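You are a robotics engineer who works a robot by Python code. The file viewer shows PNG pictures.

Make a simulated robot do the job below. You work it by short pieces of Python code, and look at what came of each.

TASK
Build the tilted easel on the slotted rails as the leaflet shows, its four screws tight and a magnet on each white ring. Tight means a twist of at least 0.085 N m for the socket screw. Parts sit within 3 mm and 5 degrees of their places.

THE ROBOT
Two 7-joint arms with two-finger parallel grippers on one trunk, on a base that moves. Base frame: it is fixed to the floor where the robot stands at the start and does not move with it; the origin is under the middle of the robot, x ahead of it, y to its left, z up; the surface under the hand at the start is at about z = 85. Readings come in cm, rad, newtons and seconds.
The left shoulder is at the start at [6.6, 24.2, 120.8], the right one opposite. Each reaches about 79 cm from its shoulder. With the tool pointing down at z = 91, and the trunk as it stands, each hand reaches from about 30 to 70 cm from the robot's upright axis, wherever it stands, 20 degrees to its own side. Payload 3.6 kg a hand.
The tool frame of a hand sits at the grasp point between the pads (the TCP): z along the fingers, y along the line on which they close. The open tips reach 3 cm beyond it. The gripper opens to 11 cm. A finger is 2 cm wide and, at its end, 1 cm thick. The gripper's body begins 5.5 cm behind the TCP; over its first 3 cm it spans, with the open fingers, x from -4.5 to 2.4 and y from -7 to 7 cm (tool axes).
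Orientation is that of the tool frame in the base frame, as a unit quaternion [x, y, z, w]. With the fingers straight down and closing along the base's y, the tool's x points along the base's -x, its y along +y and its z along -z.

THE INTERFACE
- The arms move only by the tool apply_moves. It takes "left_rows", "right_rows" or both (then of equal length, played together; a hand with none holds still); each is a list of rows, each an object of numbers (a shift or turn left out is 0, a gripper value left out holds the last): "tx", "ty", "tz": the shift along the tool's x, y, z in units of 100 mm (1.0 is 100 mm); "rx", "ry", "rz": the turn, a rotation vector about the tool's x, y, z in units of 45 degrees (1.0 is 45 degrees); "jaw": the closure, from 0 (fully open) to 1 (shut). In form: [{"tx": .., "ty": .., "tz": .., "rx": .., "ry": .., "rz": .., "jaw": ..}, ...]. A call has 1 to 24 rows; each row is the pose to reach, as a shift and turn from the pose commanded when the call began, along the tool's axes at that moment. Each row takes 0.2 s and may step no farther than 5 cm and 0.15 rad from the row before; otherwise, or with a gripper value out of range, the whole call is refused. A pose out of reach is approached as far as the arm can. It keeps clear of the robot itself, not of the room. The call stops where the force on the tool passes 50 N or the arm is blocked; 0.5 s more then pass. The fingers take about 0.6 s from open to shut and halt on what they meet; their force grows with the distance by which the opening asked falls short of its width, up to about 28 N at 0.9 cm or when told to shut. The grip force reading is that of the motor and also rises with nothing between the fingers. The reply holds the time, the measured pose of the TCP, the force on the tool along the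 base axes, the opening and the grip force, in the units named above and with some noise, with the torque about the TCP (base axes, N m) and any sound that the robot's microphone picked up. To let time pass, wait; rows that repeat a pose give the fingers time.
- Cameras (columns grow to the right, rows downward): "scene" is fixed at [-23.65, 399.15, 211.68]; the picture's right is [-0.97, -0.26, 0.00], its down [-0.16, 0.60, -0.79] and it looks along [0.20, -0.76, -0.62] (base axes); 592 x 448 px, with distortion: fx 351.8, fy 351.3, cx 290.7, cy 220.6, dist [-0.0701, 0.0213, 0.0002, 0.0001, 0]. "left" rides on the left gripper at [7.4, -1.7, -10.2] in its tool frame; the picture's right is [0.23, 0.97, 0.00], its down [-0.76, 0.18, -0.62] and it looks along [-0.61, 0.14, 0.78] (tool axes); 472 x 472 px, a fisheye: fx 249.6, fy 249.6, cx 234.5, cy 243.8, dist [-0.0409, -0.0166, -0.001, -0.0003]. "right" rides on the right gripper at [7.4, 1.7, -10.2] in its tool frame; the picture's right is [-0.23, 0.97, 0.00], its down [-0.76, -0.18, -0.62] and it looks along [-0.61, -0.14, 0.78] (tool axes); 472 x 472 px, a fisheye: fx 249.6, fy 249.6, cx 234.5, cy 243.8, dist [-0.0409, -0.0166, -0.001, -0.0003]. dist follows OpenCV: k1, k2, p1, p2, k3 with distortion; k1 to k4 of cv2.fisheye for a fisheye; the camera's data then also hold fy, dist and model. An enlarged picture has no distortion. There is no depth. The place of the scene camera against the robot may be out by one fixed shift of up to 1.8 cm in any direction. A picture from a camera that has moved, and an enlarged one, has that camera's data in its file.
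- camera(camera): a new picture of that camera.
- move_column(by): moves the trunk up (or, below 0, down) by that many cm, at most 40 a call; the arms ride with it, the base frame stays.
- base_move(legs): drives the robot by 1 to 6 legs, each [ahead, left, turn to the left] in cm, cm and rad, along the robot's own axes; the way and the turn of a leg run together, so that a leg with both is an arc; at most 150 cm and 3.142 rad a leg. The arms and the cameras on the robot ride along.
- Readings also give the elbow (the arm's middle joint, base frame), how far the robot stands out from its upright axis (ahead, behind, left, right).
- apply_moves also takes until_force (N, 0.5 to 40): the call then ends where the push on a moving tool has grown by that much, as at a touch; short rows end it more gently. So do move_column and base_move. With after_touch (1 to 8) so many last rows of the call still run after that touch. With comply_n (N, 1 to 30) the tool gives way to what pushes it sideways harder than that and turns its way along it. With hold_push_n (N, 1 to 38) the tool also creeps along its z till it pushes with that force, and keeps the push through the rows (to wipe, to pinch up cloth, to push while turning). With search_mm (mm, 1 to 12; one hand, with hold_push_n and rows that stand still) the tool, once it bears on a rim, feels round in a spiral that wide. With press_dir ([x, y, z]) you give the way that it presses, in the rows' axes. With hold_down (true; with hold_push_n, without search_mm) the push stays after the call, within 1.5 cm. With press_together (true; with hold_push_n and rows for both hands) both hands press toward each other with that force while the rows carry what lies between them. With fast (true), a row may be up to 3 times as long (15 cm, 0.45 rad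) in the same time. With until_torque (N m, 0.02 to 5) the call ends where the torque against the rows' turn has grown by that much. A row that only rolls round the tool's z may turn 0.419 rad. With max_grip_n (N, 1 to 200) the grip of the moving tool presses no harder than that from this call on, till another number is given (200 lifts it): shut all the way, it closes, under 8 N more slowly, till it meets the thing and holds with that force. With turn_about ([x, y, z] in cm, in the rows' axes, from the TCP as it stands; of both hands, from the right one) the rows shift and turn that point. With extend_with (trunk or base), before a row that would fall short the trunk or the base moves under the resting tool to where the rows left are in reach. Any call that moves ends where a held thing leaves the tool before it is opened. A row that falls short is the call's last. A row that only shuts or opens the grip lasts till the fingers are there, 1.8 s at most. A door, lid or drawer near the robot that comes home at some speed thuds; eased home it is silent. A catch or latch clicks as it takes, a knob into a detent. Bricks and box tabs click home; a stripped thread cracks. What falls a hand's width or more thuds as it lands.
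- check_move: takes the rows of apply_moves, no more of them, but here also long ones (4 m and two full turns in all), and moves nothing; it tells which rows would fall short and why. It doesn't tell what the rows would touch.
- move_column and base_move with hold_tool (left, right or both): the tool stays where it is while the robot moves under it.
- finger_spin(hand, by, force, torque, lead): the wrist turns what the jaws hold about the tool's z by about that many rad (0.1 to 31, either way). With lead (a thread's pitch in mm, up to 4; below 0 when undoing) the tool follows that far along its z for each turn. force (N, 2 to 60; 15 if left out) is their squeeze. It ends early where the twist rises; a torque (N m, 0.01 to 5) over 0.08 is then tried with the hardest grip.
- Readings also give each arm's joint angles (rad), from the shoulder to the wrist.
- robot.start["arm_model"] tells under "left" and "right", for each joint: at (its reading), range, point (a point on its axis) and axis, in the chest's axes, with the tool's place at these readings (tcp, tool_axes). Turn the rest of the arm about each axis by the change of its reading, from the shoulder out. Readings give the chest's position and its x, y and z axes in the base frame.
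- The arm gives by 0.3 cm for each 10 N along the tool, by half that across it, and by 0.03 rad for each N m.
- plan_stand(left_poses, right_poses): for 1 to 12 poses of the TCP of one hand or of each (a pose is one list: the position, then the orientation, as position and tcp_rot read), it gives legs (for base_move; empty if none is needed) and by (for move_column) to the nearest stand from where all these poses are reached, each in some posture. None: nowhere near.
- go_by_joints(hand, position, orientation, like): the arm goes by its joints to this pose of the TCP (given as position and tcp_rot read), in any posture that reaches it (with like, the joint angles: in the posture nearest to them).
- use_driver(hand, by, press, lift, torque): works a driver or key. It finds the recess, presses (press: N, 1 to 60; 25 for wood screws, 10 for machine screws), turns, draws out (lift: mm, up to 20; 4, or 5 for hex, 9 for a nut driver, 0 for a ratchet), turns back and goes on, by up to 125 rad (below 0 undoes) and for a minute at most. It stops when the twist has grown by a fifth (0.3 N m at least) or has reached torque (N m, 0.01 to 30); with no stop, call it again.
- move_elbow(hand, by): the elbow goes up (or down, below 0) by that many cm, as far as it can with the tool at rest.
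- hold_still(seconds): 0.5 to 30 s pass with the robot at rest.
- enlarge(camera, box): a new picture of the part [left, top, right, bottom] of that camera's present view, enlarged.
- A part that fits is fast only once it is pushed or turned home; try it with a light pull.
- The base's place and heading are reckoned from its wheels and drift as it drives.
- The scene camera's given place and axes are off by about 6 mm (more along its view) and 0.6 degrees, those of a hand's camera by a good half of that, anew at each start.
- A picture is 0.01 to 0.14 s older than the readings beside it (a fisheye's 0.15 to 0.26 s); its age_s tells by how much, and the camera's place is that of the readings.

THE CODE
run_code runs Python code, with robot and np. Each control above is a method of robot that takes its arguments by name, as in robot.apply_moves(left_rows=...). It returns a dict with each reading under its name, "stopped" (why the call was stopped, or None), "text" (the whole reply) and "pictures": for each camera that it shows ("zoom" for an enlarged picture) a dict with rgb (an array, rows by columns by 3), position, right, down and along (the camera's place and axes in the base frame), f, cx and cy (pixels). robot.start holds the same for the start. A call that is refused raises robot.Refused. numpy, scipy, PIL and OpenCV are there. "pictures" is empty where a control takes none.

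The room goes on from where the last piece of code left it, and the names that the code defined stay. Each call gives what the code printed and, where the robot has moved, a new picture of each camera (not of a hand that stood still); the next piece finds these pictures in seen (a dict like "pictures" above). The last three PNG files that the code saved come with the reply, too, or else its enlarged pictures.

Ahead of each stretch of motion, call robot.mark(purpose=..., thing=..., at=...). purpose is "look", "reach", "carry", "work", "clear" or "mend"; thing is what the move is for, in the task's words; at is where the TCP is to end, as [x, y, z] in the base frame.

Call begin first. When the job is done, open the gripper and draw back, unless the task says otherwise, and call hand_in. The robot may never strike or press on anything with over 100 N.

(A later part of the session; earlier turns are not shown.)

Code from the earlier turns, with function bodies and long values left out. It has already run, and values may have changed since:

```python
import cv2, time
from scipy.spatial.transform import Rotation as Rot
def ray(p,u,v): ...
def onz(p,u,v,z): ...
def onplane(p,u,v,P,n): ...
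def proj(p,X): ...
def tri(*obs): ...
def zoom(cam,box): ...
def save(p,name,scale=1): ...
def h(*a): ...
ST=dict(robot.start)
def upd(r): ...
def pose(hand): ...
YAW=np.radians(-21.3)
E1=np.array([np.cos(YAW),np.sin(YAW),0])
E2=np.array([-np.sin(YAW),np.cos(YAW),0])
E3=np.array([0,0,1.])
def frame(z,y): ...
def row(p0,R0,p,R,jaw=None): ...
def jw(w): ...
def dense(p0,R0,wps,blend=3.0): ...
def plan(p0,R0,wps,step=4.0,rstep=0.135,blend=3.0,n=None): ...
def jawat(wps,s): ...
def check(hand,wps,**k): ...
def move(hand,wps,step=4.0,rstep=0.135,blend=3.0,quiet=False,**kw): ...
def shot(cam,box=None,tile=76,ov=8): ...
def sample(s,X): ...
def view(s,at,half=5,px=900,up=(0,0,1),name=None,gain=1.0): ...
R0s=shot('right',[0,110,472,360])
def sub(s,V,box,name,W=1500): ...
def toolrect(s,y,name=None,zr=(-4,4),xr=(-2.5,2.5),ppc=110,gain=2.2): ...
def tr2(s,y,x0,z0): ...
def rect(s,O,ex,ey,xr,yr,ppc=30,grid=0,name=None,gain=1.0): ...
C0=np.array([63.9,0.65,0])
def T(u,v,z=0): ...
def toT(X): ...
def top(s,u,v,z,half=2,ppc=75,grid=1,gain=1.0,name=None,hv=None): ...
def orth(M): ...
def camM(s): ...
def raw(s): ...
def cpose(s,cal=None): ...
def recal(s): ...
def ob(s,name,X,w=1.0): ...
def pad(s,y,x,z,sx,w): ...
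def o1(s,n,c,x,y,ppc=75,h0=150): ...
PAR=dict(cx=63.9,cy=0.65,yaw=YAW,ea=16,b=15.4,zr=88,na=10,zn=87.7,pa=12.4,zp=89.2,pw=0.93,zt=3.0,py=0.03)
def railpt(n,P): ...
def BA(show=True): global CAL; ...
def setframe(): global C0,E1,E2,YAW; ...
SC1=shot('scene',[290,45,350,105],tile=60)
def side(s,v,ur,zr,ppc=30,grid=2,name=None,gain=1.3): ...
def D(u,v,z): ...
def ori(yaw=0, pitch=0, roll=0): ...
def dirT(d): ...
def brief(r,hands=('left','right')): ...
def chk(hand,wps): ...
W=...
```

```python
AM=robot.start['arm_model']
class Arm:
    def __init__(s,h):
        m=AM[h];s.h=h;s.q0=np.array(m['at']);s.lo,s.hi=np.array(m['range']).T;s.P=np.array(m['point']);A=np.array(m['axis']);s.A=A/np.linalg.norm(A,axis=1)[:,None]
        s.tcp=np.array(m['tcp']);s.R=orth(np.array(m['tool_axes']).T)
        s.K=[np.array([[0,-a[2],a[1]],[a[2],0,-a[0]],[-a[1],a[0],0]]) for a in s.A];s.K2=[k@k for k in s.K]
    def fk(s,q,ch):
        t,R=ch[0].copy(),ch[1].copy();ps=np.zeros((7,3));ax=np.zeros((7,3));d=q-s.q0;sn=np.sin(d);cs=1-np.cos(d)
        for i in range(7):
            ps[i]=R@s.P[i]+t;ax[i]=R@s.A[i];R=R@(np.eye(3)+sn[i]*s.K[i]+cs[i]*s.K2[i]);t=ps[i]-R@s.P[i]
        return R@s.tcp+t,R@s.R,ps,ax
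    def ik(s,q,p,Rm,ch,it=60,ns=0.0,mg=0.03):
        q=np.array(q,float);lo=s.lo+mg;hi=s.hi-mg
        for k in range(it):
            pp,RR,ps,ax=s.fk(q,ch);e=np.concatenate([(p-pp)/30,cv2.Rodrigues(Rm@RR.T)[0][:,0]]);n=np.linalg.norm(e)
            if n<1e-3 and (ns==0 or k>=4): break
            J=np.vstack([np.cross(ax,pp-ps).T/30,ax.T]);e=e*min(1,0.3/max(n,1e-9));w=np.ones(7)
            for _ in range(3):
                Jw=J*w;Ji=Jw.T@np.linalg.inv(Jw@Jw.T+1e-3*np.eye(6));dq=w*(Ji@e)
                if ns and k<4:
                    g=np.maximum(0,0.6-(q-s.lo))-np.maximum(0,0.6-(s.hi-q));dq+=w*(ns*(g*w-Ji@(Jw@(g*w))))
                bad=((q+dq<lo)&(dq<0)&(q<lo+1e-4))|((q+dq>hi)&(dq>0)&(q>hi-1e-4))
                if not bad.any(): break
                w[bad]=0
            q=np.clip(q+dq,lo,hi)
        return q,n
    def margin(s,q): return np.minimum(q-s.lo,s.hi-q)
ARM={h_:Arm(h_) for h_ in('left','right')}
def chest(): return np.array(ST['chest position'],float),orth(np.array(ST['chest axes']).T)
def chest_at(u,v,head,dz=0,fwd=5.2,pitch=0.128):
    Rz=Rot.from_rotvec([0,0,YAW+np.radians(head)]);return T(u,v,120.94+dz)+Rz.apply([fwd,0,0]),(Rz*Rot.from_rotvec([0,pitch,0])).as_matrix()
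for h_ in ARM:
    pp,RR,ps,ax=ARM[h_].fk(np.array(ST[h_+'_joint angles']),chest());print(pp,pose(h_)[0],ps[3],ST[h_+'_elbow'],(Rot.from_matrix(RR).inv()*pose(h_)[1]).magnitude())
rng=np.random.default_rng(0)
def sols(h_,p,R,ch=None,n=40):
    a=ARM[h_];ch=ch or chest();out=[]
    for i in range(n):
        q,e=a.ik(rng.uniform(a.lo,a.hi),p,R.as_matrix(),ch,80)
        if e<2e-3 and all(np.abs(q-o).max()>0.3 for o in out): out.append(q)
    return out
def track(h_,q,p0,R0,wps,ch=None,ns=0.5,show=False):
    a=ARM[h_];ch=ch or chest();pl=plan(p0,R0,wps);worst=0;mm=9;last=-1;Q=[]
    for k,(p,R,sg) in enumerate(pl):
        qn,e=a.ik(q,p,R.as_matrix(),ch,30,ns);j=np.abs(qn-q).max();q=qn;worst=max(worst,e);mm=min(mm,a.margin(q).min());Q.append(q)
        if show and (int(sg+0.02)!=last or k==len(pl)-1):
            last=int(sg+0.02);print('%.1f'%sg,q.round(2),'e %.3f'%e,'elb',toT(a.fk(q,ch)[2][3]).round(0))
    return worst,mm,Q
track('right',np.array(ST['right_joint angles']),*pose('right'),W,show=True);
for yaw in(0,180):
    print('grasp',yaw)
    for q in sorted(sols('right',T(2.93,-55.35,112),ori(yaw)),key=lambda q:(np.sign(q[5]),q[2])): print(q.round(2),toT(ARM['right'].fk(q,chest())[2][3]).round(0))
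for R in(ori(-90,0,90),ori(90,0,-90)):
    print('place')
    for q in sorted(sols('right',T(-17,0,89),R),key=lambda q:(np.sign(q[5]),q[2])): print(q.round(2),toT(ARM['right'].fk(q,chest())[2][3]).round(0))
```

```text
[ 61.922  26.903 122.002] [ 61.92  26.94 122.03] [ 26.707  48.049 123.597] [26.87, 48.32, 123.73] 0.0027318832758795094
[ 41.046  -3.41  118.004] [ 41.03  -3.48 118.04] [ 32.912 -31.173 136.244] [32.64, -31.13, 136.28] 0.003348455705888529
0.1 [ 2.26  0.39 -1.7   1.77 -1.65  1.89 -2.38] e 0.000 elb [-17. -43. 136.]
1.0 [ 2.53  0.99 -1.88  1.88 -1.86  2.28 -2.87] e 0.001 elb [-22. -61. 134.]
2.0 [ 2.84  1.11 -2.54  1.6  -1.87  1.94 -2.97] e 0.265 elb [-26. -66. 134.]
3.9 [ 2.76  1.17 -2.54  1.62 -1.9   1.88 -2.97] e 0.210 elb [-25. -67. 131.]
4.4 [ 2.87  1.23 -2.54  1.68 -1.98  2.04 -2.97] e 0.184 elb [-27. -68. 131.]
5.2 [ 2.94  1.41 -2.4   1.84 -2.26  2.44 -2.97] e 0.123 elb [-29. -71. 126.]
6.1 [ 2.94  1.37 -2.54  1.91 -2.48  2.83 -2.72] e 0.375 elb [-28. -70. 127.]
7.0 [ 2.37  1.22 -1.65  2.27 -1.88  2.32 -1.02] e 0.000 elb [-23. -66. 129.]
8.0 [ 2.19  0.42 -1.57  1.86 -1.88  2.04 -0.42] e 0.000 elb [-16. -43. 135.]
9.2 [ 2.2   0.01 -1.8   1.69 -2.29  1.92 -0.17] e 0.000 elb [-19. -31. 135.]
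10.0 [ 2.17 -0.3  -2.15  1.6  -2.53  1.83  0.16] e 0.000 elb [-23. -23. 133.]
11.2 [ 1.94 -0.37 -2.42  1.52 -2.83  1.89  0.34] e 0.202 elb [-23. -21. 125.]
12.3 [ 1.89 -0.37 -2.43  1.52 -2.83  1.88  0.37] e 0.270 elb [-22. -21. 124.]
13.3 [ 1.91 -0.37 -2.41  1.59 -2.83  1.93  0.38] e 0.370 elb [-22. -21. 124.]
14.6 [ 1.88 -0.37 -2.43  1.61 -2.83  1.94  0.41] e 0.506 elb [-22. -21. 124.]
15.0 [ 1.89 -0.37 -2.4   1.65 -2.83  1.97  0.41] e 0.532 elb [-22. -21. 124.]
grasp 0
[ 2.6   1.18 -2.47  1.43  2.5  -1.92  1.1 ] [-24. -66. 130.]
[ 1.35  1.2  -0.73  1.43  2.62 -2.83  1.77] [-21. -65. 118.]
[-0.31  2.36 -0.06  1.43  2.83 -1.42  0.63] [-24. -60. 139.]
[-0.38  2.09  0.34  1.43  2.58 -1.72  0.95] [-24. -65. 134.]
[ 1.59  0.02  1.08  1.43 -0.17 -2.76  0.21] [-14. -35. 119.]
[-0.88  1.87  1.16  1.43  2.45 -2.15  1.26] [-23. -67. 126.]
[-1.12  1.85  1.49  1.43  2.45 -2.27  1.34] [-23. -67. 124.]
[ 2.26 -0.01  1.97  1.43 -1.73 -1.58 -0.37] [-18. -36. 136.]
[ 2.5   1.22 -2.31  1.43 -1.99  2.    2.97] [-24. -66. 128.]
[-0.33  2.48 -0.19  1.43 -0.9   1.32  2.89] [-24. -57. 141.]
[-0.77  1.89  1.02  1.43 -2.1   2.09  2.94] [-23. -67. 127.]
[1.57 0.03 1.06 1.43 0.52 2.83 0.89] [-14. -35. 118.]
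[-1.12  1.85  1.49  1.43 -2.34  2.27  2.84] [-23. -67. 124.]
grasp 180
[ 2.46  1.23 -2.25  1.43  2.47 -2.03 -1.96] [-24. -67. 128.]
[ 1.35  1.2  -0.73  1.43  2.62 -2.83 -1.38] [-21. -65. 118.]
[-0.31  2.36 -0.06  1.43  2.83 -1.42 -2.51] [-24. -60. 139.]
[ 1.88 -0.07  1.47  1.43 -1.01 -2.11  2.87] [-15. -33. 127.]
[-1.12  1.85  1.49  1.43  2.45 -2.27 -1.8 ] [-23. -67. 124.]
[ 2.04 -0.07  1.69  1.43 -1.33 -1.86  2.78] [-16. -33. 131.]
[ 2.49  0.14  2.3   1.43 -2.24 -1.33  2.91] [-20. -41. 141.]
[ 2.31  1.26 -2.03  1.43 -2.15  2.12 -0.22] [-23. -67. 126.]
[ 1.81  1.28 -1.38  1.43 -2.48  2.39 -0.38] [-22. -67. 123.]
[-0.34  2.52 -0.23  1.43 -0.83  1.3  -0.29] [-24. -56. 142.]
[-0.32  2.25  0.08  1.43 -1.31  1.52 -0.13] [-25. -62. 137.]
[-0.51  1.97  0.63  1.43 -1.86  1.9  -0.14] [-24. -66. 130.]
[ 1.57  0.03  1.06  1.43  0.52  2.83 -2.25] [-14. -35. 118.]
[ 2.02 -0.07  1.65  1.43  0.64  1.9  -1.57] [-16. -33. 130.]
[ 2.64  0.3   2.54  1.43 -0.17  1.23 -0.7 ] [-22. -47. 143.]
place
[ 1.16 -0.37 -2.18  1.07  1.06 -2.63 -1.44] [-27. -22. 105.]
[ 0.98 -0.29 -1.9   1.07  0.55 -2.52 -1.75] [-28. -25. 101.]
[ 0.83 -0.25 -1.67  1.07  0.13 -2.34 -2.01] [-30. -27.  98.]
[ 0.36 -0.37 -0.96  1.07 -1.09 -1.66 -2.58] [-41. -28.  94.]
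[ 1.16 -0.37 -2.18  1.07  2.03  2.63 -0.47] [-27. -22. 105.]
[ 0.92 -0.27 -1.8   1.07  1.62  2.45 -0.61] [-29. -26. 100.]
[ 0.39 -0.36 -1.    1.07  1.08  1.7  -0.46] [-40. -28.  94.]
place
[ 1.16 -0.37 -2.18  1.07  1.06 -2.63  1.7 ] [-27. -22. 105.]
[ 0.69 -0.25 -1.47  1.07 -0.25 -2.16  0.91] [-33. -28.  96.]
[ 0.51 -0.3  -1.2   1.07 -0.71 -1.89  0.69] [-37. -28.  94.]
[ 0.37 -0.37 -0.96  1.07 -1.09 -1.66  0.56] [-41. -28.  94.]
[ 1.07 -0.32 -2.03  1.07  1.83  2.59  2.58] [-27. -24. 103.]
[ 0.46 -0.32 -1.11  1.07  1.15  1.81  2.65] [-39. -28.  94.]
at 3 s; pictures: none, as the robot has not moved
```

```python
def platepath(y0):
    sg=1 if y0==0 else -1
    o=lambda yaw,r=0: ori(y0+yaw,0,sg*r)
    return [(T(2.93,-55.35,118),o(0)),(T(-6,-57,119),o(-10)),(T(-17,-55,119),o(-45)),(T(-19,-40,119),o(-85)),(T(-19,-15,119),o(-90,5)),(T(-16,-5,116),o(-90,30)),(T(-13,0,107),o(-90,60)),(T(-11.5,0,97),o(-90,82)),(T(-11.5,0,92.6),o(-90,82)),(T(-17,0,93.3),o(-90,82)),(T(-17,0,88.9),o(-90,90)),(T(-20,0,88.9),o(-90,90))]
t=time.time();RES=[]
for st in [(-59.4,-23.9,22,0),(-59.4,-23.9,22,10),(-60,-12,0,0),(-60,-12,15,0),(-62,-5,0,0),(-62,-5,0,10),(-62,-5,-15,0),(-62,-15,-15,0)]:
    ch=chest_at(*st)
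    for y0 in(0,180):
        for q6,qi in((-1,[2.3,1.2,-2.0,1.43,2.5,-2,1.1 if y0==0 else -2]),(1,[2.3,1.2,-2.0,1.43,-2.1,2.1,2.9 if y0==0 else -0.2])):
            q,e=ARM['right'].ik(qi,T(2.93,-55.35,112),ori(y0).as_matrix(),ch,100,0.5)
            if e>0.003: print(st,y0,q6,'no grasp');continue
            w,mm,Q=track('right',q,T(2.93,-55.35,112),ori(y0),platepath(y0),ch)
            print(st,y0,q6,'err %.3f margin %.2f'%(w,mm),q.round(2),Q[-1].round(2))
print(time.time()-t)
```

```text
(-59.4, -23.9, 22, 0) 0 -1 err 1.080 margin 0.03 [ 2.28  1.28 -2.    1.43  2.45 -2.14  1.25] [-1.12  2.54  0.8   2.43  2.65  1.82  0.1 ]
(-59.4, -23.9, 22, 0) 0 1 err 2.387 margin 0.03 [ 2.22  1.28 -1.92  1.43 -2.21  2.17  2.89] [ 2.07 -0.37 -2.54  0.06 -1.99  2.83  2.97]
(-59.4, -23.9, 22, 0) 180 -1 err 1.499 margin 0.03 [ 2.28  1.28 -1.99  1.43  2.45 -2.15 -1.89] [-1.12  2.54  0.8   2.43  0.65 -1.82  1.25]
(-59.4, -23.9, 22, 0) 180 1 err 1.211 margin 0.03 [ 2.28  1.28 -1.99  1.43 -2.17  2.14 -0.23] [-1.12  2.54  1.15  2.25 -2.83  1.55  2.97]
(-59.4, -23.9, 22, 10) 0 -1 err 1.578 margin 0.03 [ 2.05  1.32 -2.01  1.49  2.22 -1.8   1.09] [-1.12  2.54  0.94  1.93  1.06 -0.78  2.97]
(-59.4, -23.9, 22, 10) 0 1 err 1.543 margin 0.03 [ 1.31  1.32 -1.07  1.49 -2.38  2.08  2.96] [-0.05 -0.37 -0.61  1.52 -1.35 -0.93  2.97]
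(-59.4, -23.9, 22, 10) 180 -1 err 0.068 margin 0.03 [ 2.05  1.32 -2.    1.49  2.22 -1.8  -2.05] [ 0.54 -0.37 -1.44  0.64 -0.5  -1.97  1.1 ]
(-59.4, -23.9, 22, 10) 180 1 err 0.776 margin 0.03 [ 2.03  1.32 -1.98  1.49 -2.05  1.8  -0.04] [ 1.54 -0.37 -2.34  1.13 -2.83  1.85  2.97]
(-60, -12, 0, 0) 0 -1 err 1.278 margin 0.03 [ 1.93  0.52 -1.81  0.42  2.49 -2.11  0.61] [ 2.94 -0.37 -2.54  1.97  2.23 -0.15  2.97]
(-60, -12, 0, 0) 0 1 err 2.328 margin 0.03 [ 1.96  0.51 -1.97  0.42 -1.93  2.06  2.33] [ 2.04 -0.37 -2.54  0.06 -1.63  2.83  2.97]
(-60, -12, 0, 0) 180 -1 err 0.001 margin 0.10 [ 1.93  0.52 -1.8   0.42  2.48 -2.11 -2.53] [ 0.86 -0.21 -1.93  1.37  0.11 -2.31  1.09]
(-60, -12, 0, 0) 180 1 err 0.752 margin 0.03 [ 1.97  0.51 -2.01  0.42 -1.89  2.05 -0.81] [ 1.91 -0.37 -2.13  1.62 -2.83  1.85  2.97]
(-60, -12, 15, 0) 0 -1 err 1.341 margin 0.03 [ 2.16  1.13 -1.95  1.01  2.43 -2.11  0.84] [-1.12  2.54  1.06  2.    1.03 -0.93  2.97]
(-60, -12, 15, 0) 0 1 err 2.345 margin 0.03 [ 2.17  1.13 -1.98  1.01 -2.13  2.1   2.54] [ 2.06 -0.37 -2.54  0.06 -1.96  2.83  2.97]
(-60, -12, 15, 0) 180 -1 err 1.439 margin 0.03 [ 2.15  1.13 -1.94  1.01  2.43 -2.11 -2.3 ] [-1.12  2.54  0.67  2.48  0.55 -1.88  1.33]
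(-60, -12, 15, 0) 180 1 err 0.703 margin 0.03 [ 2.19  1.12 -2.01  1.01 -2.11  2.08 -0.59] [ 1.9  -0.37 -2.26  1.59 -2.83  2.16  2.97]
(-62, -5, 0, 0) 0 -1 no grasp
(-62, -5, 0, 0) 0 1 no grasp
(-62, -5, 0, 0) 180 -1 no grasp
(-62, -5, 0, 0) 180 1 no grasp
(-62, -5, 0, 10) 0 -1 no grasp
(-62, -5, 0, 10) 0 1 no grasp
(-62, -5, 0, 10) 180 -1 no grasp
(-62, -5, 0, 10) 180 1 no grasp
(-62, -5, -15, 0) 0 -1 no grasp
(-62, -5, -15, 0) 0 1 no grasp
(-62, -5, -15, 0) 180 -1 no grasp
(-62, -5, -15, 0) 180 1 no grasp
(-62, -15, -15, 0) 0 -1 no grasp
(-62, -15, -15, 0) 0 1 no grasp
(-62, -15, -15, 0) 180 -1 no grasp
(-62, -15, -15, 0) 180 1 no grasp
13.03709864616394
at 3 s; pictures: none, as the robot has not moved
```

```python
def rotm(a,th):
    th=np.asarray(th)[...,None,None];K=np.array([[0,-a[2],a[1]],[a[2],0,-a[0]],[-a[1],a[0],0]]);return np.eye(3)+np.sin(th)*K+(1-np.cos(th))*(K@K)
def ang(a,p,q):
    p=p-(p@a)[...,None]*a;q=q-(q@a)[...,None]*a;return np.arctan2(np.cross(p,q)@a,(p*q).sum(-1))
def dav(a1,a2,a3,Rm,sg):
    q=Rm@a3;c=a1@a2;d1=q@a1;d2=a2@a3;al=(d1-c*d2)/(1-c*c);be=(d2-c*d1)/(1-c*c);n=np.cross(a1,a2)
    g2=(1-al**2-be**2-2*al*be*c)/(n@n);ok=g2>=0;z=al[:,None]*a1+be[:,None]*a2+sg*np.sqrt(np.maximum(g2,0))[:,None]*n
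    t2=ang(a2,np.broadcast_to(a3,z.shape),z);t1=ang(a1,z,q);R3=np.swapaxes(rotm(a1,t1)@rotm(a2,t2),1,2)@Rm
    x=np.cross(a3,a2);x/=np.linalg.norm(x);t3=ang(a3,np.broadcast_to(x,z.shape),R3@x);return np.stack([t1,t2,t3],1),ok
PSI=np.radians(np.arange(-60,200,5))
def swivel(h_,p,R,ch,psi=PSI):
    a=ARM[h_];S=a.P[1];W0=a.P[5];Rc=ch[1].T@R.as_matrix();pc=ch[1].T@(p-ch[0]);Rd=Rc@a.R.T;Wc=pc+Rd@(W0-a.tcp);L=np.linalg.norm(Wc-S)
    if not hasattr(a,'tab'):
        g=np.linspace(0,2.7,400);dd=np.linalg.norm(a.P[3]+rotm(a.A[3],g-a.q0[3])@(W0-a.P[3])-S,axis=1);k=dd.argmax();a.tab=(dd[k:][::-1],g[k:][::-1])
    if L>a.tab[0][-1]: return None,L
    q4=np.interp(L,*a.tab);R4=rotm(a.A[3],q4-a.q0[3]);w=a.P[3]+R4@(W0-a.P[3])-S;w/=np.linalg.norm(w);e=np.cross(a.A[3],w);e/=np.linalg.norm(e)
    if e@(a.P[3]-S)<0:e=-e
    F0=np.stack([w,e,np.cross(w,e)],1);n=(Wc-S)/L;dn=np.array([0,0,-1.])+n[2]*n;dn/=np.linalg.norm(dn);out=np.cross(dn,n)*(1 if h_=='right' else -1)
    ee=np.cos(psi)[:,None]*dn+np.sin(psi)[:,None]*out;F=np.stack([np.broadcast_to(n,ee.shape),ee,np.cross(n,ee)],2);R123=F@F0.T
    res={};mid=(a.lo+a.hi)/2
    wrap=lambda q,i:(q+a.q0[i]-mid[i]+np.pi)%(2*np.pi)-np.pi+mid[i]
    sh=[wrap(dav(a.A[0],a.A[1],a.A[2],R123,sg)[0],slice(0,3)) for sg in(1,-1)];sh=np.where((sh[0][:,1]<sh[1][:,1])[:,None]&(sh[0][:,1]>-1.58)[:,None]|(sh[1][:,1]<-1.58)[:,None],sh[0],sh[1])
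    Rw=np.swapaxes(R123@R4,1,2)@Rd
    for sg in(1,-1):
        t,ok=dav(a.A[4],a.A[5],a.A[6],Rw,sg);t=wrap(t,slice(4,7));Q=np.hstack([sh,np.full((len(psi),1),q4),t]);m=np.minimum(Q-a.lo,a.hi-Q).min(1);m[~ok]=-1
        res[int(np.sign(np.median(Q[ok,5]) if ok.any() else sg))]=(Q,m)
    res['elb']=ch[0]+(S+R123@(a.P[3]-S))@ch[1].T
    return res,L
def ivals(m,th=0.08):
    ok=np.concatenate([[0],m>th,[0]]).astype(int);d=np.diff(ok);return [(int(round(np.degrees(PSI[i]))),int(round(np.degrees(PSI[j-1])))) for i,j in zip(np.where(d==1)[0],np.where(d==-1)[0])]
def feas(h_,wps,ch=None,br=(1,-1)):
    ch=ch or chest()
    for w in wps:
        r,L=swivel(h_,w[0],w[1],ch);s='%s L%.0f'%(toT(w[0]).round(0),L)
        if r:
            for b in br:
                if b in r:
                    iv=ivals(r[b][1]);s+='  %+d:%s'%(b,iv)
                    if iv: s+=str(r[b][0][r[b][1].argmax()][4:].round(1))
        print(s)
def mypsi(h_):
    r,L=swivel(h_,*pose(h_),chest());return np.degrees(PSI[np.linalg.norm(r['elb']-ST[h_+'_elbow'],axis=1).argmin()])
print(mypsi('left'),mypsi('right'))
feas('right',[pose('right')]);feas('left',[pose('left')])
for y0 in(0,180):
    print('start stand',y0);feas('right',[(T(2.93,-55.35,112),ori(y0))]+platepath(y0))
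for st in[(-60,8,0,0),(-60,0,0,0)]:
  for y0 in(0,180):
    print(st,y0);feas('right',platepath(y0)[3:],chest_at(*st))
```

```text
75.0 115.0
[-19. -12. 118.] L43  +1:[(80, 170)][-1.5  1.8 -2.4]  -1:[(85, 130)][ 2.7 -2.   2.1]
[-11.  24. 122.] L45  +1:[(-40, 5), (40, 50)][2.5 2.5 1.9]  -1:[(-40, 120)][ 1.6 -2.   0.8]
start stand 0
[  3. -55. 112.] L49  +1:[(65, 85), (190, 195)][-2.6  2.5  2.7]  -1:[(60, 95), (190, 195)][ 2.4 -2.2  1.3]
[  3. -55. 118.] L51  +1:[(70, 95), (190, 195)][-2.5  2.5  2.6]  -1:[(70, 95), (190, 195)][ 2.6 -2.3  1.3]
[ -6. -57. 119.] L44  +1:[(70, 70), (190, 195)][-2.5  2.7  2.8]  -1:[(190, 195)][-2.4 -1.3 -0.1]
[-17. -55. 119.] L34  +1:[]  -1:[]
[-19. -40. 119.] L30  +1:[(70, 90)][-2.1  2.5 -1.1]  -1:[]
[-19. -15. 119.] L41  +1:[(80, 160)][-2.   2.2 -0.5]  -1:[(90, 140)][ 2.7 -2.  -2.2]
[-16.  -5. 116.] L44  +1:[(100, 180)][-2.3  2.1 -0.3]  -1:[(90, 180)][ 2.2 -2.2 -2. ]
[-13.  -0. 107.] L46  +1:[(35, 45), (85, 100), (135, 145)][ 2.6  2.6 -0.8]  -1:[(35, 45), (85, 145)][ 1.6 -2.5 -1.7]
[-11.   0.  97.] L50  +1:[(15, 120)][ 1.8  2.4 -0.8]  -1:[(15, 120)][ 0.5 -2.4 -2.1]
[-11.   0.  93.] L52  +1:[(15, 115)][ 1.8  2.2 -0.7]  -1:[(15, 115)][ 0.3 -2.2 -2.2]
[-17.  -0.  93.] L51  +1:[(15, 100)][ 1.5  2.5 -0.9]  -1:[(15, 100)][ 0.3 -2.5 -2.1]
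[-17.  -0.  89.] L55  +1:[(20, 85)][ 1.5  2.3 -0.6]  -1:[(20, 85)][-0.  -2.3 -2.1]
[-20.  -0.  89.] L54  +1:[(25, 75)][ 1.3  2.3 -0.7]  -1:[(25, 75)][-0.1 -2.3 -2.1]
start stand 180
[  3. -55. 112.] L49  +1:[(65, 95), (190, 195)][-2.2  2.1 -0.2]  -1:[(60, 95)][ 2.4 -2.2 -1.8]
[  3. -55. 118.] L51  +1:[(70, 95), (190, 195)][-2.2  2.3 -0.4]  -1:[(70, 95)][ 2.6 -2.3 -1.8]
[ -6. -57. 119.] L44  +1:[(70, 70), (190, 195)][-2.5  2.7 -0.3]  -1:[]
[-17. -55. 119.] L34  +1:[]  -1:[]
[-19. -40. 119.] L30  +1:[(70, 90)][-2.1  2.5  2. ]  -1:[]
[-19. -15. 119.] L41  +1:[(80, 160)][-2.3  2.4  2.5]  -1:[(90, 140)][ 2.7 -2.   0.9]
[-16.  -5. 116.] L44  +1:[(100, 125), (180, 180)][-2.6  2.3  2.7]  -1:[(90, 180)][ 2.2 -2.2  1.1]
[-13.  -0. 107.] L46  +1:[(35, 45), (85, 100)][2.6 2.6 2.4]  -1:[(35, 45), (85, 145)][ 1.6 -2.5  1.4]
[-11.   0.  97.] L50  +1:[(15, 120)][1.8 2.4 2.3]  -1:[(15, 120)][ 0.5 -2.4  1. ]
[-11.   0.  93.] L52  +1:[(15, 110)][1.8 2.2 2.5]  -1:[(15, 115)][ 0.3 -2.2  1. ]
[-17.  -0.  93.] L51  +1:[(15, 100)][1.5 2.5 2.3]  -1:[(15, 100)][ 0.3 -2.5  1.1]
[-17.  -0.  89.] L55  +1:[(20, 85)][1.5 2.3 2.5]  -1:[(20, 85)][-0.  -2.3  1. ]
[-20.  -0.  89.] L54  +1:[(25, 75)][1.3 2.3 2.5]  -1:[(25, 75)][-0.1 -2.3  1. ]
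(-60, 8, 0, 0) 0
[-19. -40. 119.] L45  +1:[(70, 85), (185, 190)][-2.4  2.6 -2.4]  -1:[(80, 85), (185, 195)][-2.4 -1.4  1. ]
[-19. -15. 119.] L37  +1:[(75, 125)][-2.1  2.3 -1.3]  -1:[(85, 95), (125, 125)][ 2.7 -2.2 -2.8]
[-16.  -5. 116.] L32  +1:[(85, 150)][-2.5  2.2 -0.8]  -1:[(75, 140)][ 2.3 -2.5 -2.3]
[-13.  -0. 107.] L29  +1:[(-5, 95)][ 1.9  2.1 -2. ]  -1:[(-5, 20), (45, 160)][ 0.2 -2.1  2.6]
[-11.   0.  97.] L35  +1:[(-20, 130)][ 2.   1.  -1.1]  -1:[(-20, 20), (50, 130)][-0.  -1.9 -2.6]
[-11.   0.  93.] L38  +1:[(-25, 130)][ 1.9  1.  -0.8]  -1:[(-25, 15), (50, 130)][-0.1 -1.9 -2.4]
[-17.  -0.  93.] L34  +1:[(-30, 115)][ 1.8  0.8 -0.9]  -1:[(-30, 10), (45, 115)][-0.2 -1.9 -2.6]
[-17.  -0.  89.] L39  +1:[(-35, 110)][ 1.4  0.9 -0.3]  -1:[(-35, -30), (20, 110)][-0.4 -1.9 -2.4]
[-20.  -0.  89.] L38  +1:[(-40, 95)][ 1.3  0.9 -0.3]  -1:[(-40, -30), (15, 95)][-0.5 -2.  -2.4]
(-60, 8, 0, 0) 180
[-19. -40. 119.] L45  +1:[(70, 85), (185, 195)][-2.4  2.6  0.8]  -1:[(80, 85), (185, 195)][-2.4 -1.4 -2.2]
[-19. -15. 119.] L37  +1:[(75, 125)][-2.1  2.3  1.9]  -1:[(85, 125)][ 2.6 -1.8  0. ]
[-16.  -5. 116.] L32  +1:[(85, 150)][-2.5  2.2  2.3]  -1:[(75, 150)][ 2.3 -2.5  0.9]
[-13.  -0. 107.] L29  +1:[(-5, 95)][1.9 2.1 1.1]  -1:[(-5, 160)][ 0.2 -2.1 -0.6]
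[-11.   0.  97.] L35  +1:[(-20, 115)][2.  1.  2.1]  -1:[(-20, 130)][-0.6 -1.  -0.5]
[-11.   0.  93.] L38  +1:[(-25, 110)][1.9 1.  2.3]  -1:[(-25, 130)][-0.7 -1.  -0.2]
[-17.  -0.  93.] L34  +1:[(-30, 115)][1.8 0.8 2.3]  -1:[(-30, 115)][-0.9 -0.8 -0.5]
[-17.  -0.  89.] L39  +1:[(-35, -35), (-10, 110)][1.5 2.5 2.6]  -1:[(-35, 110)][-1.2 -0.9  0.2]
[-20.  -0.  89.] L38  +1:[(-40, -35), (-10, 95)][1.4 2.4 2.5]  -1:[(-40, 95)][-1.4 -0.9  0.2]
(-60, 0, 0, 0) 0
[-19. -40. 119.] L41  +1:[(70, 95)][-2.2  2.4 -2. ]  -1:[(85, 95)][ 2.7 -2.2  2.8]
[-19. -15. 119.] L38  +1:[(75, 145)][-2.1  2.3 -1. ]  -1:[(85, 110)][ 2.6 -2.  -2.8]
[-16.  -5. 116.] L35  +1:[(90, 165)][-2.4  2.  -0.6]  -1:[(80, 160)][ 2.2 -2.4 -2.2]
[-13.  -0. 107.] L34  +1:[(5, 95), (145, 170)][ 1.8  2.5 -1.7]  -1:[(5, 15), (40, 170)][ 1.3 -2.5 -2.1]
[-11.   0.  97.] L39  +1:[(-15, 140)][ 1.8  1.7 -0.8]  -1:[(-15, 10), (45, 140)][ 0.2 -2.1 -2.3]
[-11.   0.  93.] L42  +1:[(-20, 135)][ 1.8  1.9 -0.6]  -1:[(-20, 5), (40, 135)][ 0.1 -2.1 -2.3]
[-17.  -0.  93.] L39  +1:[(-25, 110), (120, 130)][ 1.6  1.6 -0.8]  -1:[(-25, -5), (35, 110), (120, 130)][ 0.1 -2.2 -2.4]
[-17.  -0.  89.] L43  +1:[(-30, 105)][ 1.5  1.8 -0.5]  -1:[(15, 105)][-0.3 -2.  -2.4]
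[-20.  -0.  89.] L42  +1:[(-35, 90)][ 1.4  1.9 -0.6]  -1:[(-35, -30), (5, 90)][-0.4 -2.1 -2.4]
(-60, 0, 0, 0) 180
[-19. -40. 119.] L41  +1:[(70, 95)][-2.2  2.4  1.1]  -1:[(85, 95)][ 2.7 -2.2 -0.3]
[-19. -15. 119.] L38  +1:[(75, 145)][-2.1  2.3  2.1]  -1:[(85, 140)][ 2.6 -1.9  0.3]
[-16.  -5. 116.] L35  +1:[(90, 165)][-2.4  2.   2.6]  -1:[(80, 165)][ 2.2 -2.4  0.9]
[-13.  -0. 107.] L34  +1:[(5, 95), (145, 170)][1.8 2.5 1.4]  -1:[(5, 170)][ 0.6 -2.5  0.2]
[-11.   0.  97.] L39  +1:[(-15, 115)][1.8 1.7 2.3]  -1:[(-15, 140)][-0.3 -1.7  0.2]
[-11.   0.  93.] L42  +1:[(-20, 110)][1.7 1.5 2.4]  -1:[(-20, 135)][-0.1 -1.9  0.6]
[-17.  -0.  93.] L39  +1:[(-25, 110), (120, 125)][1.6 1.6 2.3]  -1:[(-25, 110), (120, 130)][-0.6 -1.6  0.2]
[-17.  -0.  89.] L43  +1:[(-15, 105)][1.5 2.4 2.6]  -1:[(-30, 105)][-0.5 -1.8  0.6]
[-20.  -0.  89.] L42  +1:[(-20, 90)][1.4 2.3 2.5]  -1:[(-35, 90)][-0.6 -1.9  0.6]
at 3 s; pictures: none, as the robot has not moved
```

```python
o=lambda yaw,r=0: ori(180+yaw,0,-r)
PP=[(T(2.93,-55.35,124),o(0)),(T(2.93,-55.35,112),o(0)),(T(2.93,-55.35,118),o(0)),(T(-6,-56,118),o(-10)),(T(-15,-53,118),o(-45)),(T(-17,-40,118),o(-85)),(T(-17,-20,119),o(-90,0)),(T(-15,-8,120),o(-90,25)),(T(-13,0,120),o(-90,55)),(T(-12,0,115),o(-90,75))]
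for dz in(12,18):
    print(dz);feas('right',PP,chest_at(-59.4,-23.9,22,dz))
ch=chest_at(-59.4,-23.9,22,15);r,L=swivel('right',*PP[0],ch);Q,m=r[-1];qg=Q[m.argmax()];print(qg,np.degrees(PSI[m.argmax()]))
q0=np.array(ST['right_joint angles'])
for a in np.linspace(0,1,9):
    pp,RR,ps,ax=ARM['right'].fk(q0+(qg-q0)*a,ch);print(toT(pp).round(0),dirT(RR[:,2]).round(2))
```

```text
12
[  3. -55. 124.] L49  +1:[(65, 95), (190, 195)][-2.2  2.1 -0.2]  -1:[(60, 95)][ 2.5 -2.2 -1.8]
[  3. -55. 112.] L48  +1:[(-60, -55), (65, 105)][-2.1  1.8 -0. ]  -1:[(-55, -55), (45, 105)][ 2.1 -2.1 -1.9]
[  3. -55. 118.] L48  +1:[(65, 100), (195, 195)][-2.2  2.  -0.1]  -1:[(55, 100), (195, 195)][ 2.3 -2.2 -1.8]
[ -6. -56. 118.] L40  +1:[(65, 75), (180, 195)][-2.4  2.2  0.1]  -1:[(60, 75), (190, 195)][ 2.4 -2.2 -1.5]
[-15. -53. 118.] L31  +1:[(65, 75), (190, 195)][-2.6  2.5  0.7]  -1:[(60, 75)][ 2.6 -2.5 -0.4]
[-17. -40. 118.] L27  +1:[(65, 100)][-2.6  2.7  1.8]  -1:[(65, 100)][ 2.7 -2.7  0.9]
[-17. -20. 119.] L36  +1:[(70, 145)][-2.4  2.3  2.5]  -1:[(70, 145)][ 2.4 -2.1  0.9]
[-15.  -8. 120.] L41  +1:[(95, 105)][-2.6  2.2  2.8]  -1:[(80, 175)][ 2.1 -2.2  1.1]
[-13.  -0. 120.] L46  +1:[(35, 35), (85, 95)][2.6 2.7 2.3]  -1:[(35, 35), (85, 150)][ 1.7 -2.5  1.3]
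[-12.   0. 115.] L47  +1:[(25, 115)][1.7 2.5 2. ]  -1:[(25, 130)][ 0.6 -2.5  0.9]
18
[  3. -55. 124.] L48  +1:[(65, 100), (195, 195)][-2.2  2.  -0.1]  -1:[(55, 100), (195, 195)][ 2.3 -2.2 -1.8]
[  3. -55. 112.] L49  +1:[(-60, -40), (30, 30), (60, 110)][-2.   1.6  0. ]  -1:[(-45, -40), (30, 110)][ 2.  -1.9 -2. ]
[  3. -55. 118.] L48  +1:[(-60, -55), (65, 105)][-2.1  1.8 -0. ]  -1:[(-55, -55), (45, 105)][ 2.1 -2.1 -1.9]
[ -6. -56. 118.] L40  +1:[(65, 85), (190, 195)][-2.3  2.   0.2]  -1:[(55, 85), (190, 195)][ 2.2 -2.2 -1.5]
[-15. -53. 118.] L30  +1:[(65, 80), (185, 195)][-2.5  2.3  0.8]  -1:[(60, 80)][ 2.4 -2.6 -0.5]
[-17. -40. 118.] L27  +1:[(65, 100)][-2.8  2.5  1.9]  -1:[(60, 100)][ 2.5 -2.7  0.9]
[-17. -20. 119.] L36  +1:[(70, 105)][-2.5  2.2  2.6]  -1:[(65, 145)][ 2.3 -2.3  1.1]
[-15.  -8. 120.] L41  +1:[(95, 100), (150, 165)][-2.7  2.1  2.8]  -1:[(70, 165)][ 1.9 -2.1  1.1]
[-13.  -0. 120.] L47  +1:[(30, 95)][2.5 2.6 2.4]  -1:[(30, 140)][ 1.4 -2.6  1.3]
[-12.   0. 115.] L49  +1:[(15, 115)][1.9 2.5 2.3]  -1:[(15, 125)][ 0.6 -2.5  1.1]
[ 1.694  1.312 -1.33   1.458  2.365 -2.272 -1.792] 75.0
[-20. -12. 133.] [-0. -0. -1.]
[-21.  -7. 137.] [-0.35  0.45 -0.82]
[-18.  -3. 145.] [-0.41  0.84 -0.35]
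[ -7.  -5. 153.] [-0.05  0.99  0.11]
[  8. -14. 154.] [0.51 0.83 0.22]
[ 17. -26. 147.] [ 0.87  0.49 -0.08]
[ 18. -38. 136.] [ 0.81  0.18 -0.56]
[ 11. -48. 127.] [ 0.43  0.03 -0.9 ]
[  3. -55. 124.] [ 0. -0. -1.]
at 3 s; pictures: none, as the robot has not moved
```

```python
def po(yaw,r): return ori(-180+yaw,0,-r)
UP=[(T(2.93,-55.35,119),po(0,0)),(T(1,-61,129),po(0,14)),(T(-3,-65,136),po(0,32)),(T(-5,-52,134),po(0,54)),(T(-8,-36,128),po(-15,75)),(T(-10,-18,123),po(-50,82)),(T(-11.5,0,117),po(-90,82))]
ch=chest_at(-59.4,-23.9,22,15);feas('right',[(T(2.93,-55.35,112),po(0,0))]+UP,ch,(1,))
for p,R,sg in plan(T(2.93,-55.35,112),po(0,0),UP)[::2]:
    print('%.1f'%sg,toT(p).round(0),'low edge',toT(p+R.apply([0,0,26.1])).round(1))
```

```text
[  3. -55. 112.] L48  +1:[(-60, -50), (65, 105)][-2.1  1.7 -0. ]
[  3. -55. 119.] L48  +1:[(-60, -60), (65, 100), (195, 195)][-2.2  2.  -0.1]
[  1. -61. 129.] L51  +1:[(55, 80), (175, 195)][-2.1  2.2 -0.5]
[ -3. -65. 136.] L54  +1:[(60, 60), (170, 195)][-0.1  2.2 -1.7]
[ -5. -52. 134.] L46  +1:[(25, 65), (175, 195)][-1.5  2.  -0.1]
[ -8. -36. 128.] L33  +1:[(-10, 80), (190, 195)][-2.5  2.3  0.2]
[-10. -18. 123.] L26  +1:[]
[-11.   0. 117.] L48  +1:[(20, 125)][1.7 2.6 2.1]
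0.3 [  3. -55. 114.] low edge [  2.9 -55.3  88. ]
1.3 [  2. -57. 122.] low edge [  2.4 -55.2  95.6]
1.9 [  1. -61. 128.] low edge [  1.  -54.6 102.9]
2.8 [ -2. -64. 134.] low edge [ -2.1 -51.9 111.2]
3.5 [ -4. -59. 135.] low edge [ -3.9 -41.7 115.7]
4.0 [ -5. -52. 134.] low edge [ -4.7 -30.4 118.5]
4.5 [ -6. -44. 131.] low edge [ -3.4 -21.1 119.7]
4.9 [ -8. -37. 128.] low edge [ -1.6 -12.9 120.9]
5.3 [ -9. -30. 126.] low edge [  3.   -7.1 120.6]
5.8 [-10. -22. 124.] low edge [  7.6  -3.1 119.8]
6.2 [-10. -15. 122.] low edge [ 11.3  -0.8 118.4]
6.5 [-11.  -8. 120.] low edge [ 13.7  -0.1 116.1]
6.9 [-11.  -2. 118.] low edge [ 14.4   0.  113.9]
at 3 s; pictures: none, as the robot has not moved
```

```python
def goj(hand,p,R,like):
    r=upd(robot.go_by_joints(hand=hand,position=[float(x) for x in p],orientation=[float(x) for x in R.as_quat()],like=[float(x) for x in like]));brief(r,(hand,));return r
def mark(purpose,thing,p): robot.mark(purpose=purpose,thing=thing,at=[round(float(x),1) for x in p])
def qfor(hand,p,R,br,psi,ch=None):
    r,L=swivel(hand,p,R,ch or chest(),np.radians([psi]));return r[br][0][0]
pg=T(2.93,-55.35,124)
mark('reach','base plate',pg)
r=upd(robot.move_column(by=15));brief(r);print(ST['chest axes'])
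qg=qfor('right',pg,po(0,0),-1,75);print(qg)
try: goj('right',pg,po(0,0),qg)
except robot.Refused as e: print('refused',e)
```

```text
left T [-11.221  24.283 136.97 ] z [ 0.767  0.008 -0.642] y [-0.008  1.     0.003] F [-0.2  0.2 -0.2] M [-0.04 -0.01 -0.01] w 11.01 g 0.1
   elbow [-51.4  28.3 135.8] q [1.536, 0.829, -1.023, 1.518, 1.669, -1.443, 0.679]
right T [-19.394 -11.647 132.86 ] z [-0.004 -0.001 -1.   ] y [-0.369  0.929 -0.   ] F [-0.2 -0.3 -0.1] M [-0.01  0.02  0.03] w 10.98 g 0.1
   elbow [-20.  -40.7 151.7] q [2.161, 0.281, -1.768, 1.602, -1.628, 1.857, -2.475]
t 5.2 stopped: None chest [1.53, 0.15, 135.99] base [-0.52, 0.07, 0.003]
[[0.9993, 0.0, -0.0379], [0.0, 1.0, -0.0002], [0.0379, 0.0002, 0.9993]]
[ 1.539  1.191 -1.231  1.302  2.319 -2.311 -1.82 ]
right T [  3.029 -55.251 123.92 ] z [-0.002 -0.    -1.   ] y [-0.004 -1.     0.   ] F [ 0.2 -0.1 -0.9] M [0.02 0.02 0.  ] w 10.98 g 0.1
   elbow [-23.3 -65.4 136. ] q [1.552, 1.189, -1.25, 1.3, 2.318, -2.3, -1.82]
t 10.8 stopped: None chest [1.5, 0.11, 135.97] base [-0.52, 0.07, 0.003]
at 11 s; pictures: scene, right, left
```

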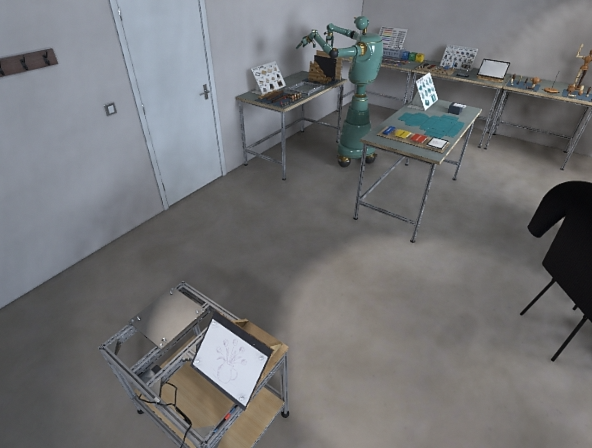

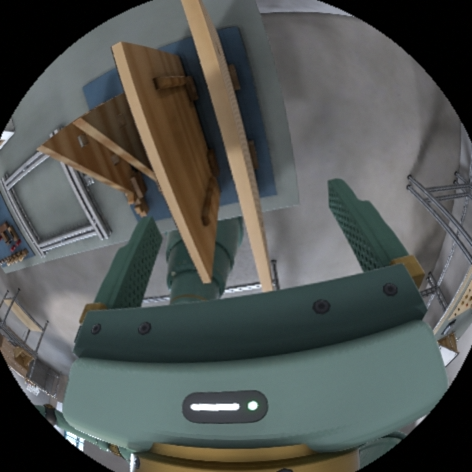

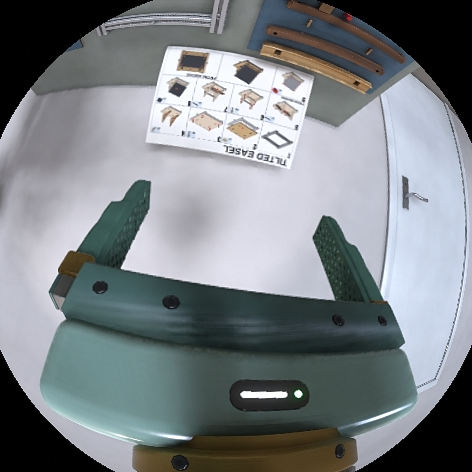

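```python
_shot=shot
def shot(cam,box=None,tile=76,ov=8):
    s=_shot(cam,box,tile,ov)
    if cam!='scene':
        raw(s);recal(s);p,R=s['tcp'];MLOG[cam].append((R.inv().apply(s['raw'][0]-p),R.inv().as_matrix()@s['raw'][1]))
    return s
MLOG={'left':[],'right':[]}
R1s=shot('right',[0,0,300,300])
side(R1s,-47.9,(22,-16),(114,84),30,2,'a.png',1.8)
top(R1s,3,-51,115.75,20,28,1,1.2,'b.png',hv=10)
top(R1s,0,0,88.3,18,28,2,1.2,'c.png',hv=19);
```

```text
at 11 s; pictures: a.png, b.png, c.png
```

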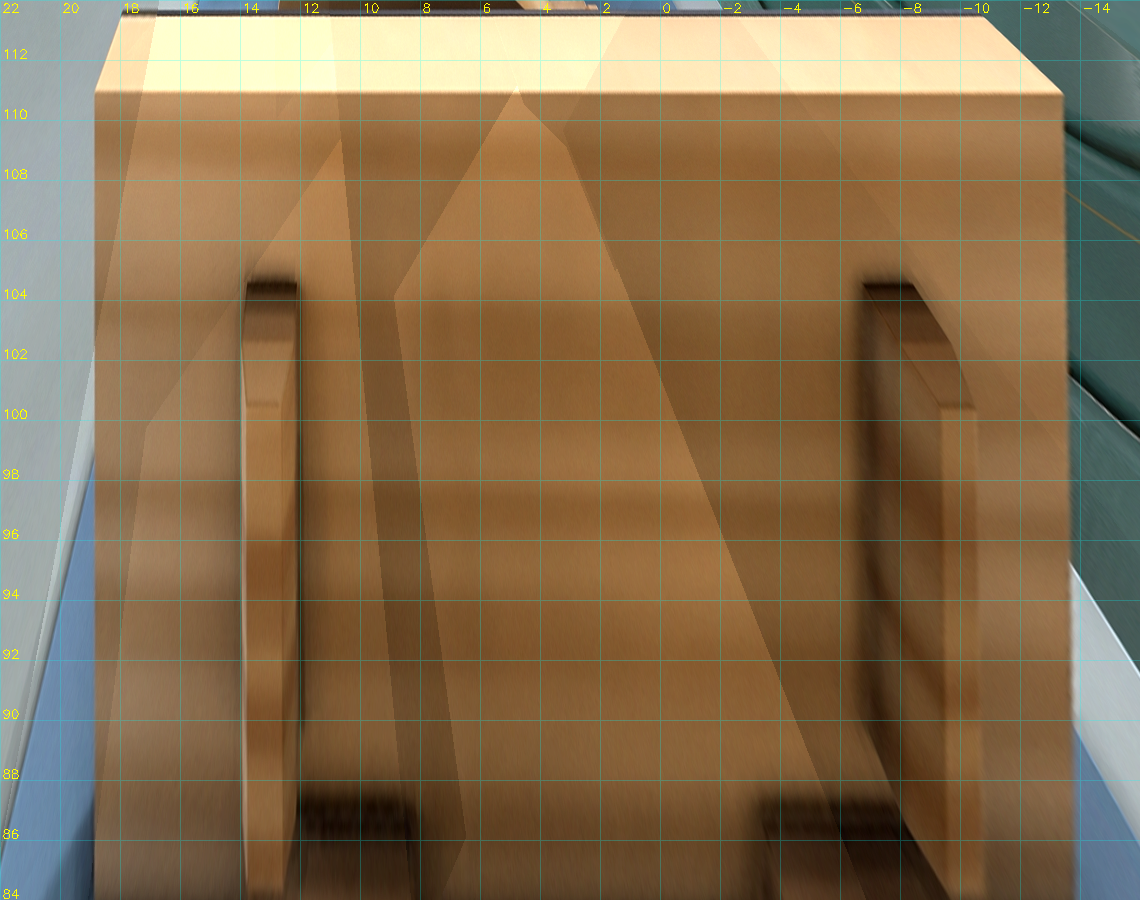

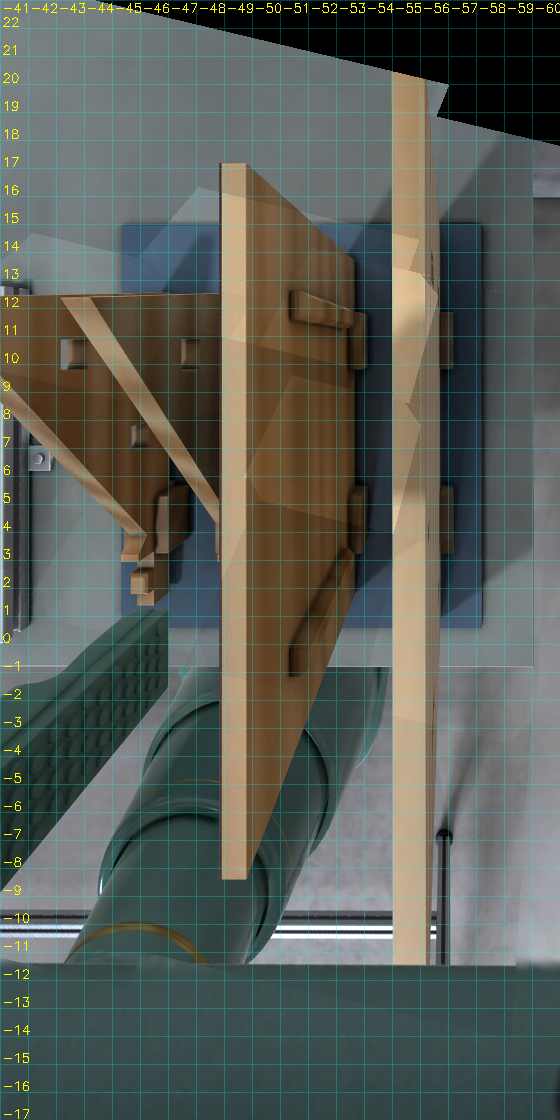

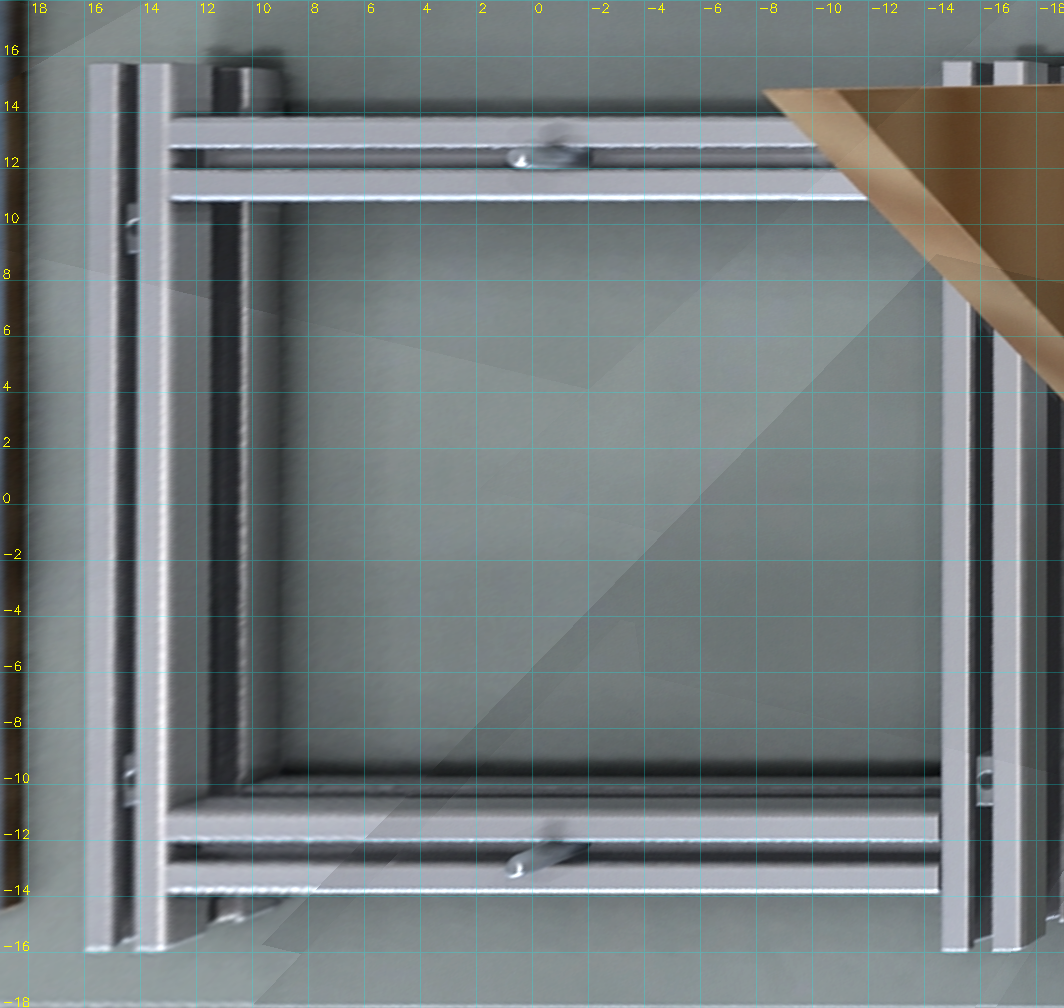

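```python
pts=[(15.9,14.8),(15.9,-15.8),(-15.9,14.8),(-15.9,-15.8),(12.4,0),(-12.4,0)]
a=np.hstack([top(R1s,u,v,88.3,2,75) for u,v in pts])
b=np.hstack([top(R1s,18.4,-47.3,111.8,2,75),top(R1s,-12.6,-47.3,111.8,2,75),top(R0s,18.4,-47.3,111.8,2,75),top(R1s,13,-38.5,108.9,2,75),top(R0s,13,-38.5,108.9,2,75),top(R1s,0,-18,85.8,2,75)])
c=np.hstack([top(R1s,21.8,-59.5,85.9,2,75),top(R1s,-16,-59.5,85.9,2,75),top(R0s,-16,-59.5,85.9,2,75),top(R1s,21.8,-25.9,85.9,2,75),top(R0s,21.8,-25.9,85.9,2,75),top(R0s,0,-18,85.8,2,75)])
save(np.vstack([a,b,c]),'a.png')
```

```text
at 11 s; pictures: a.png
```

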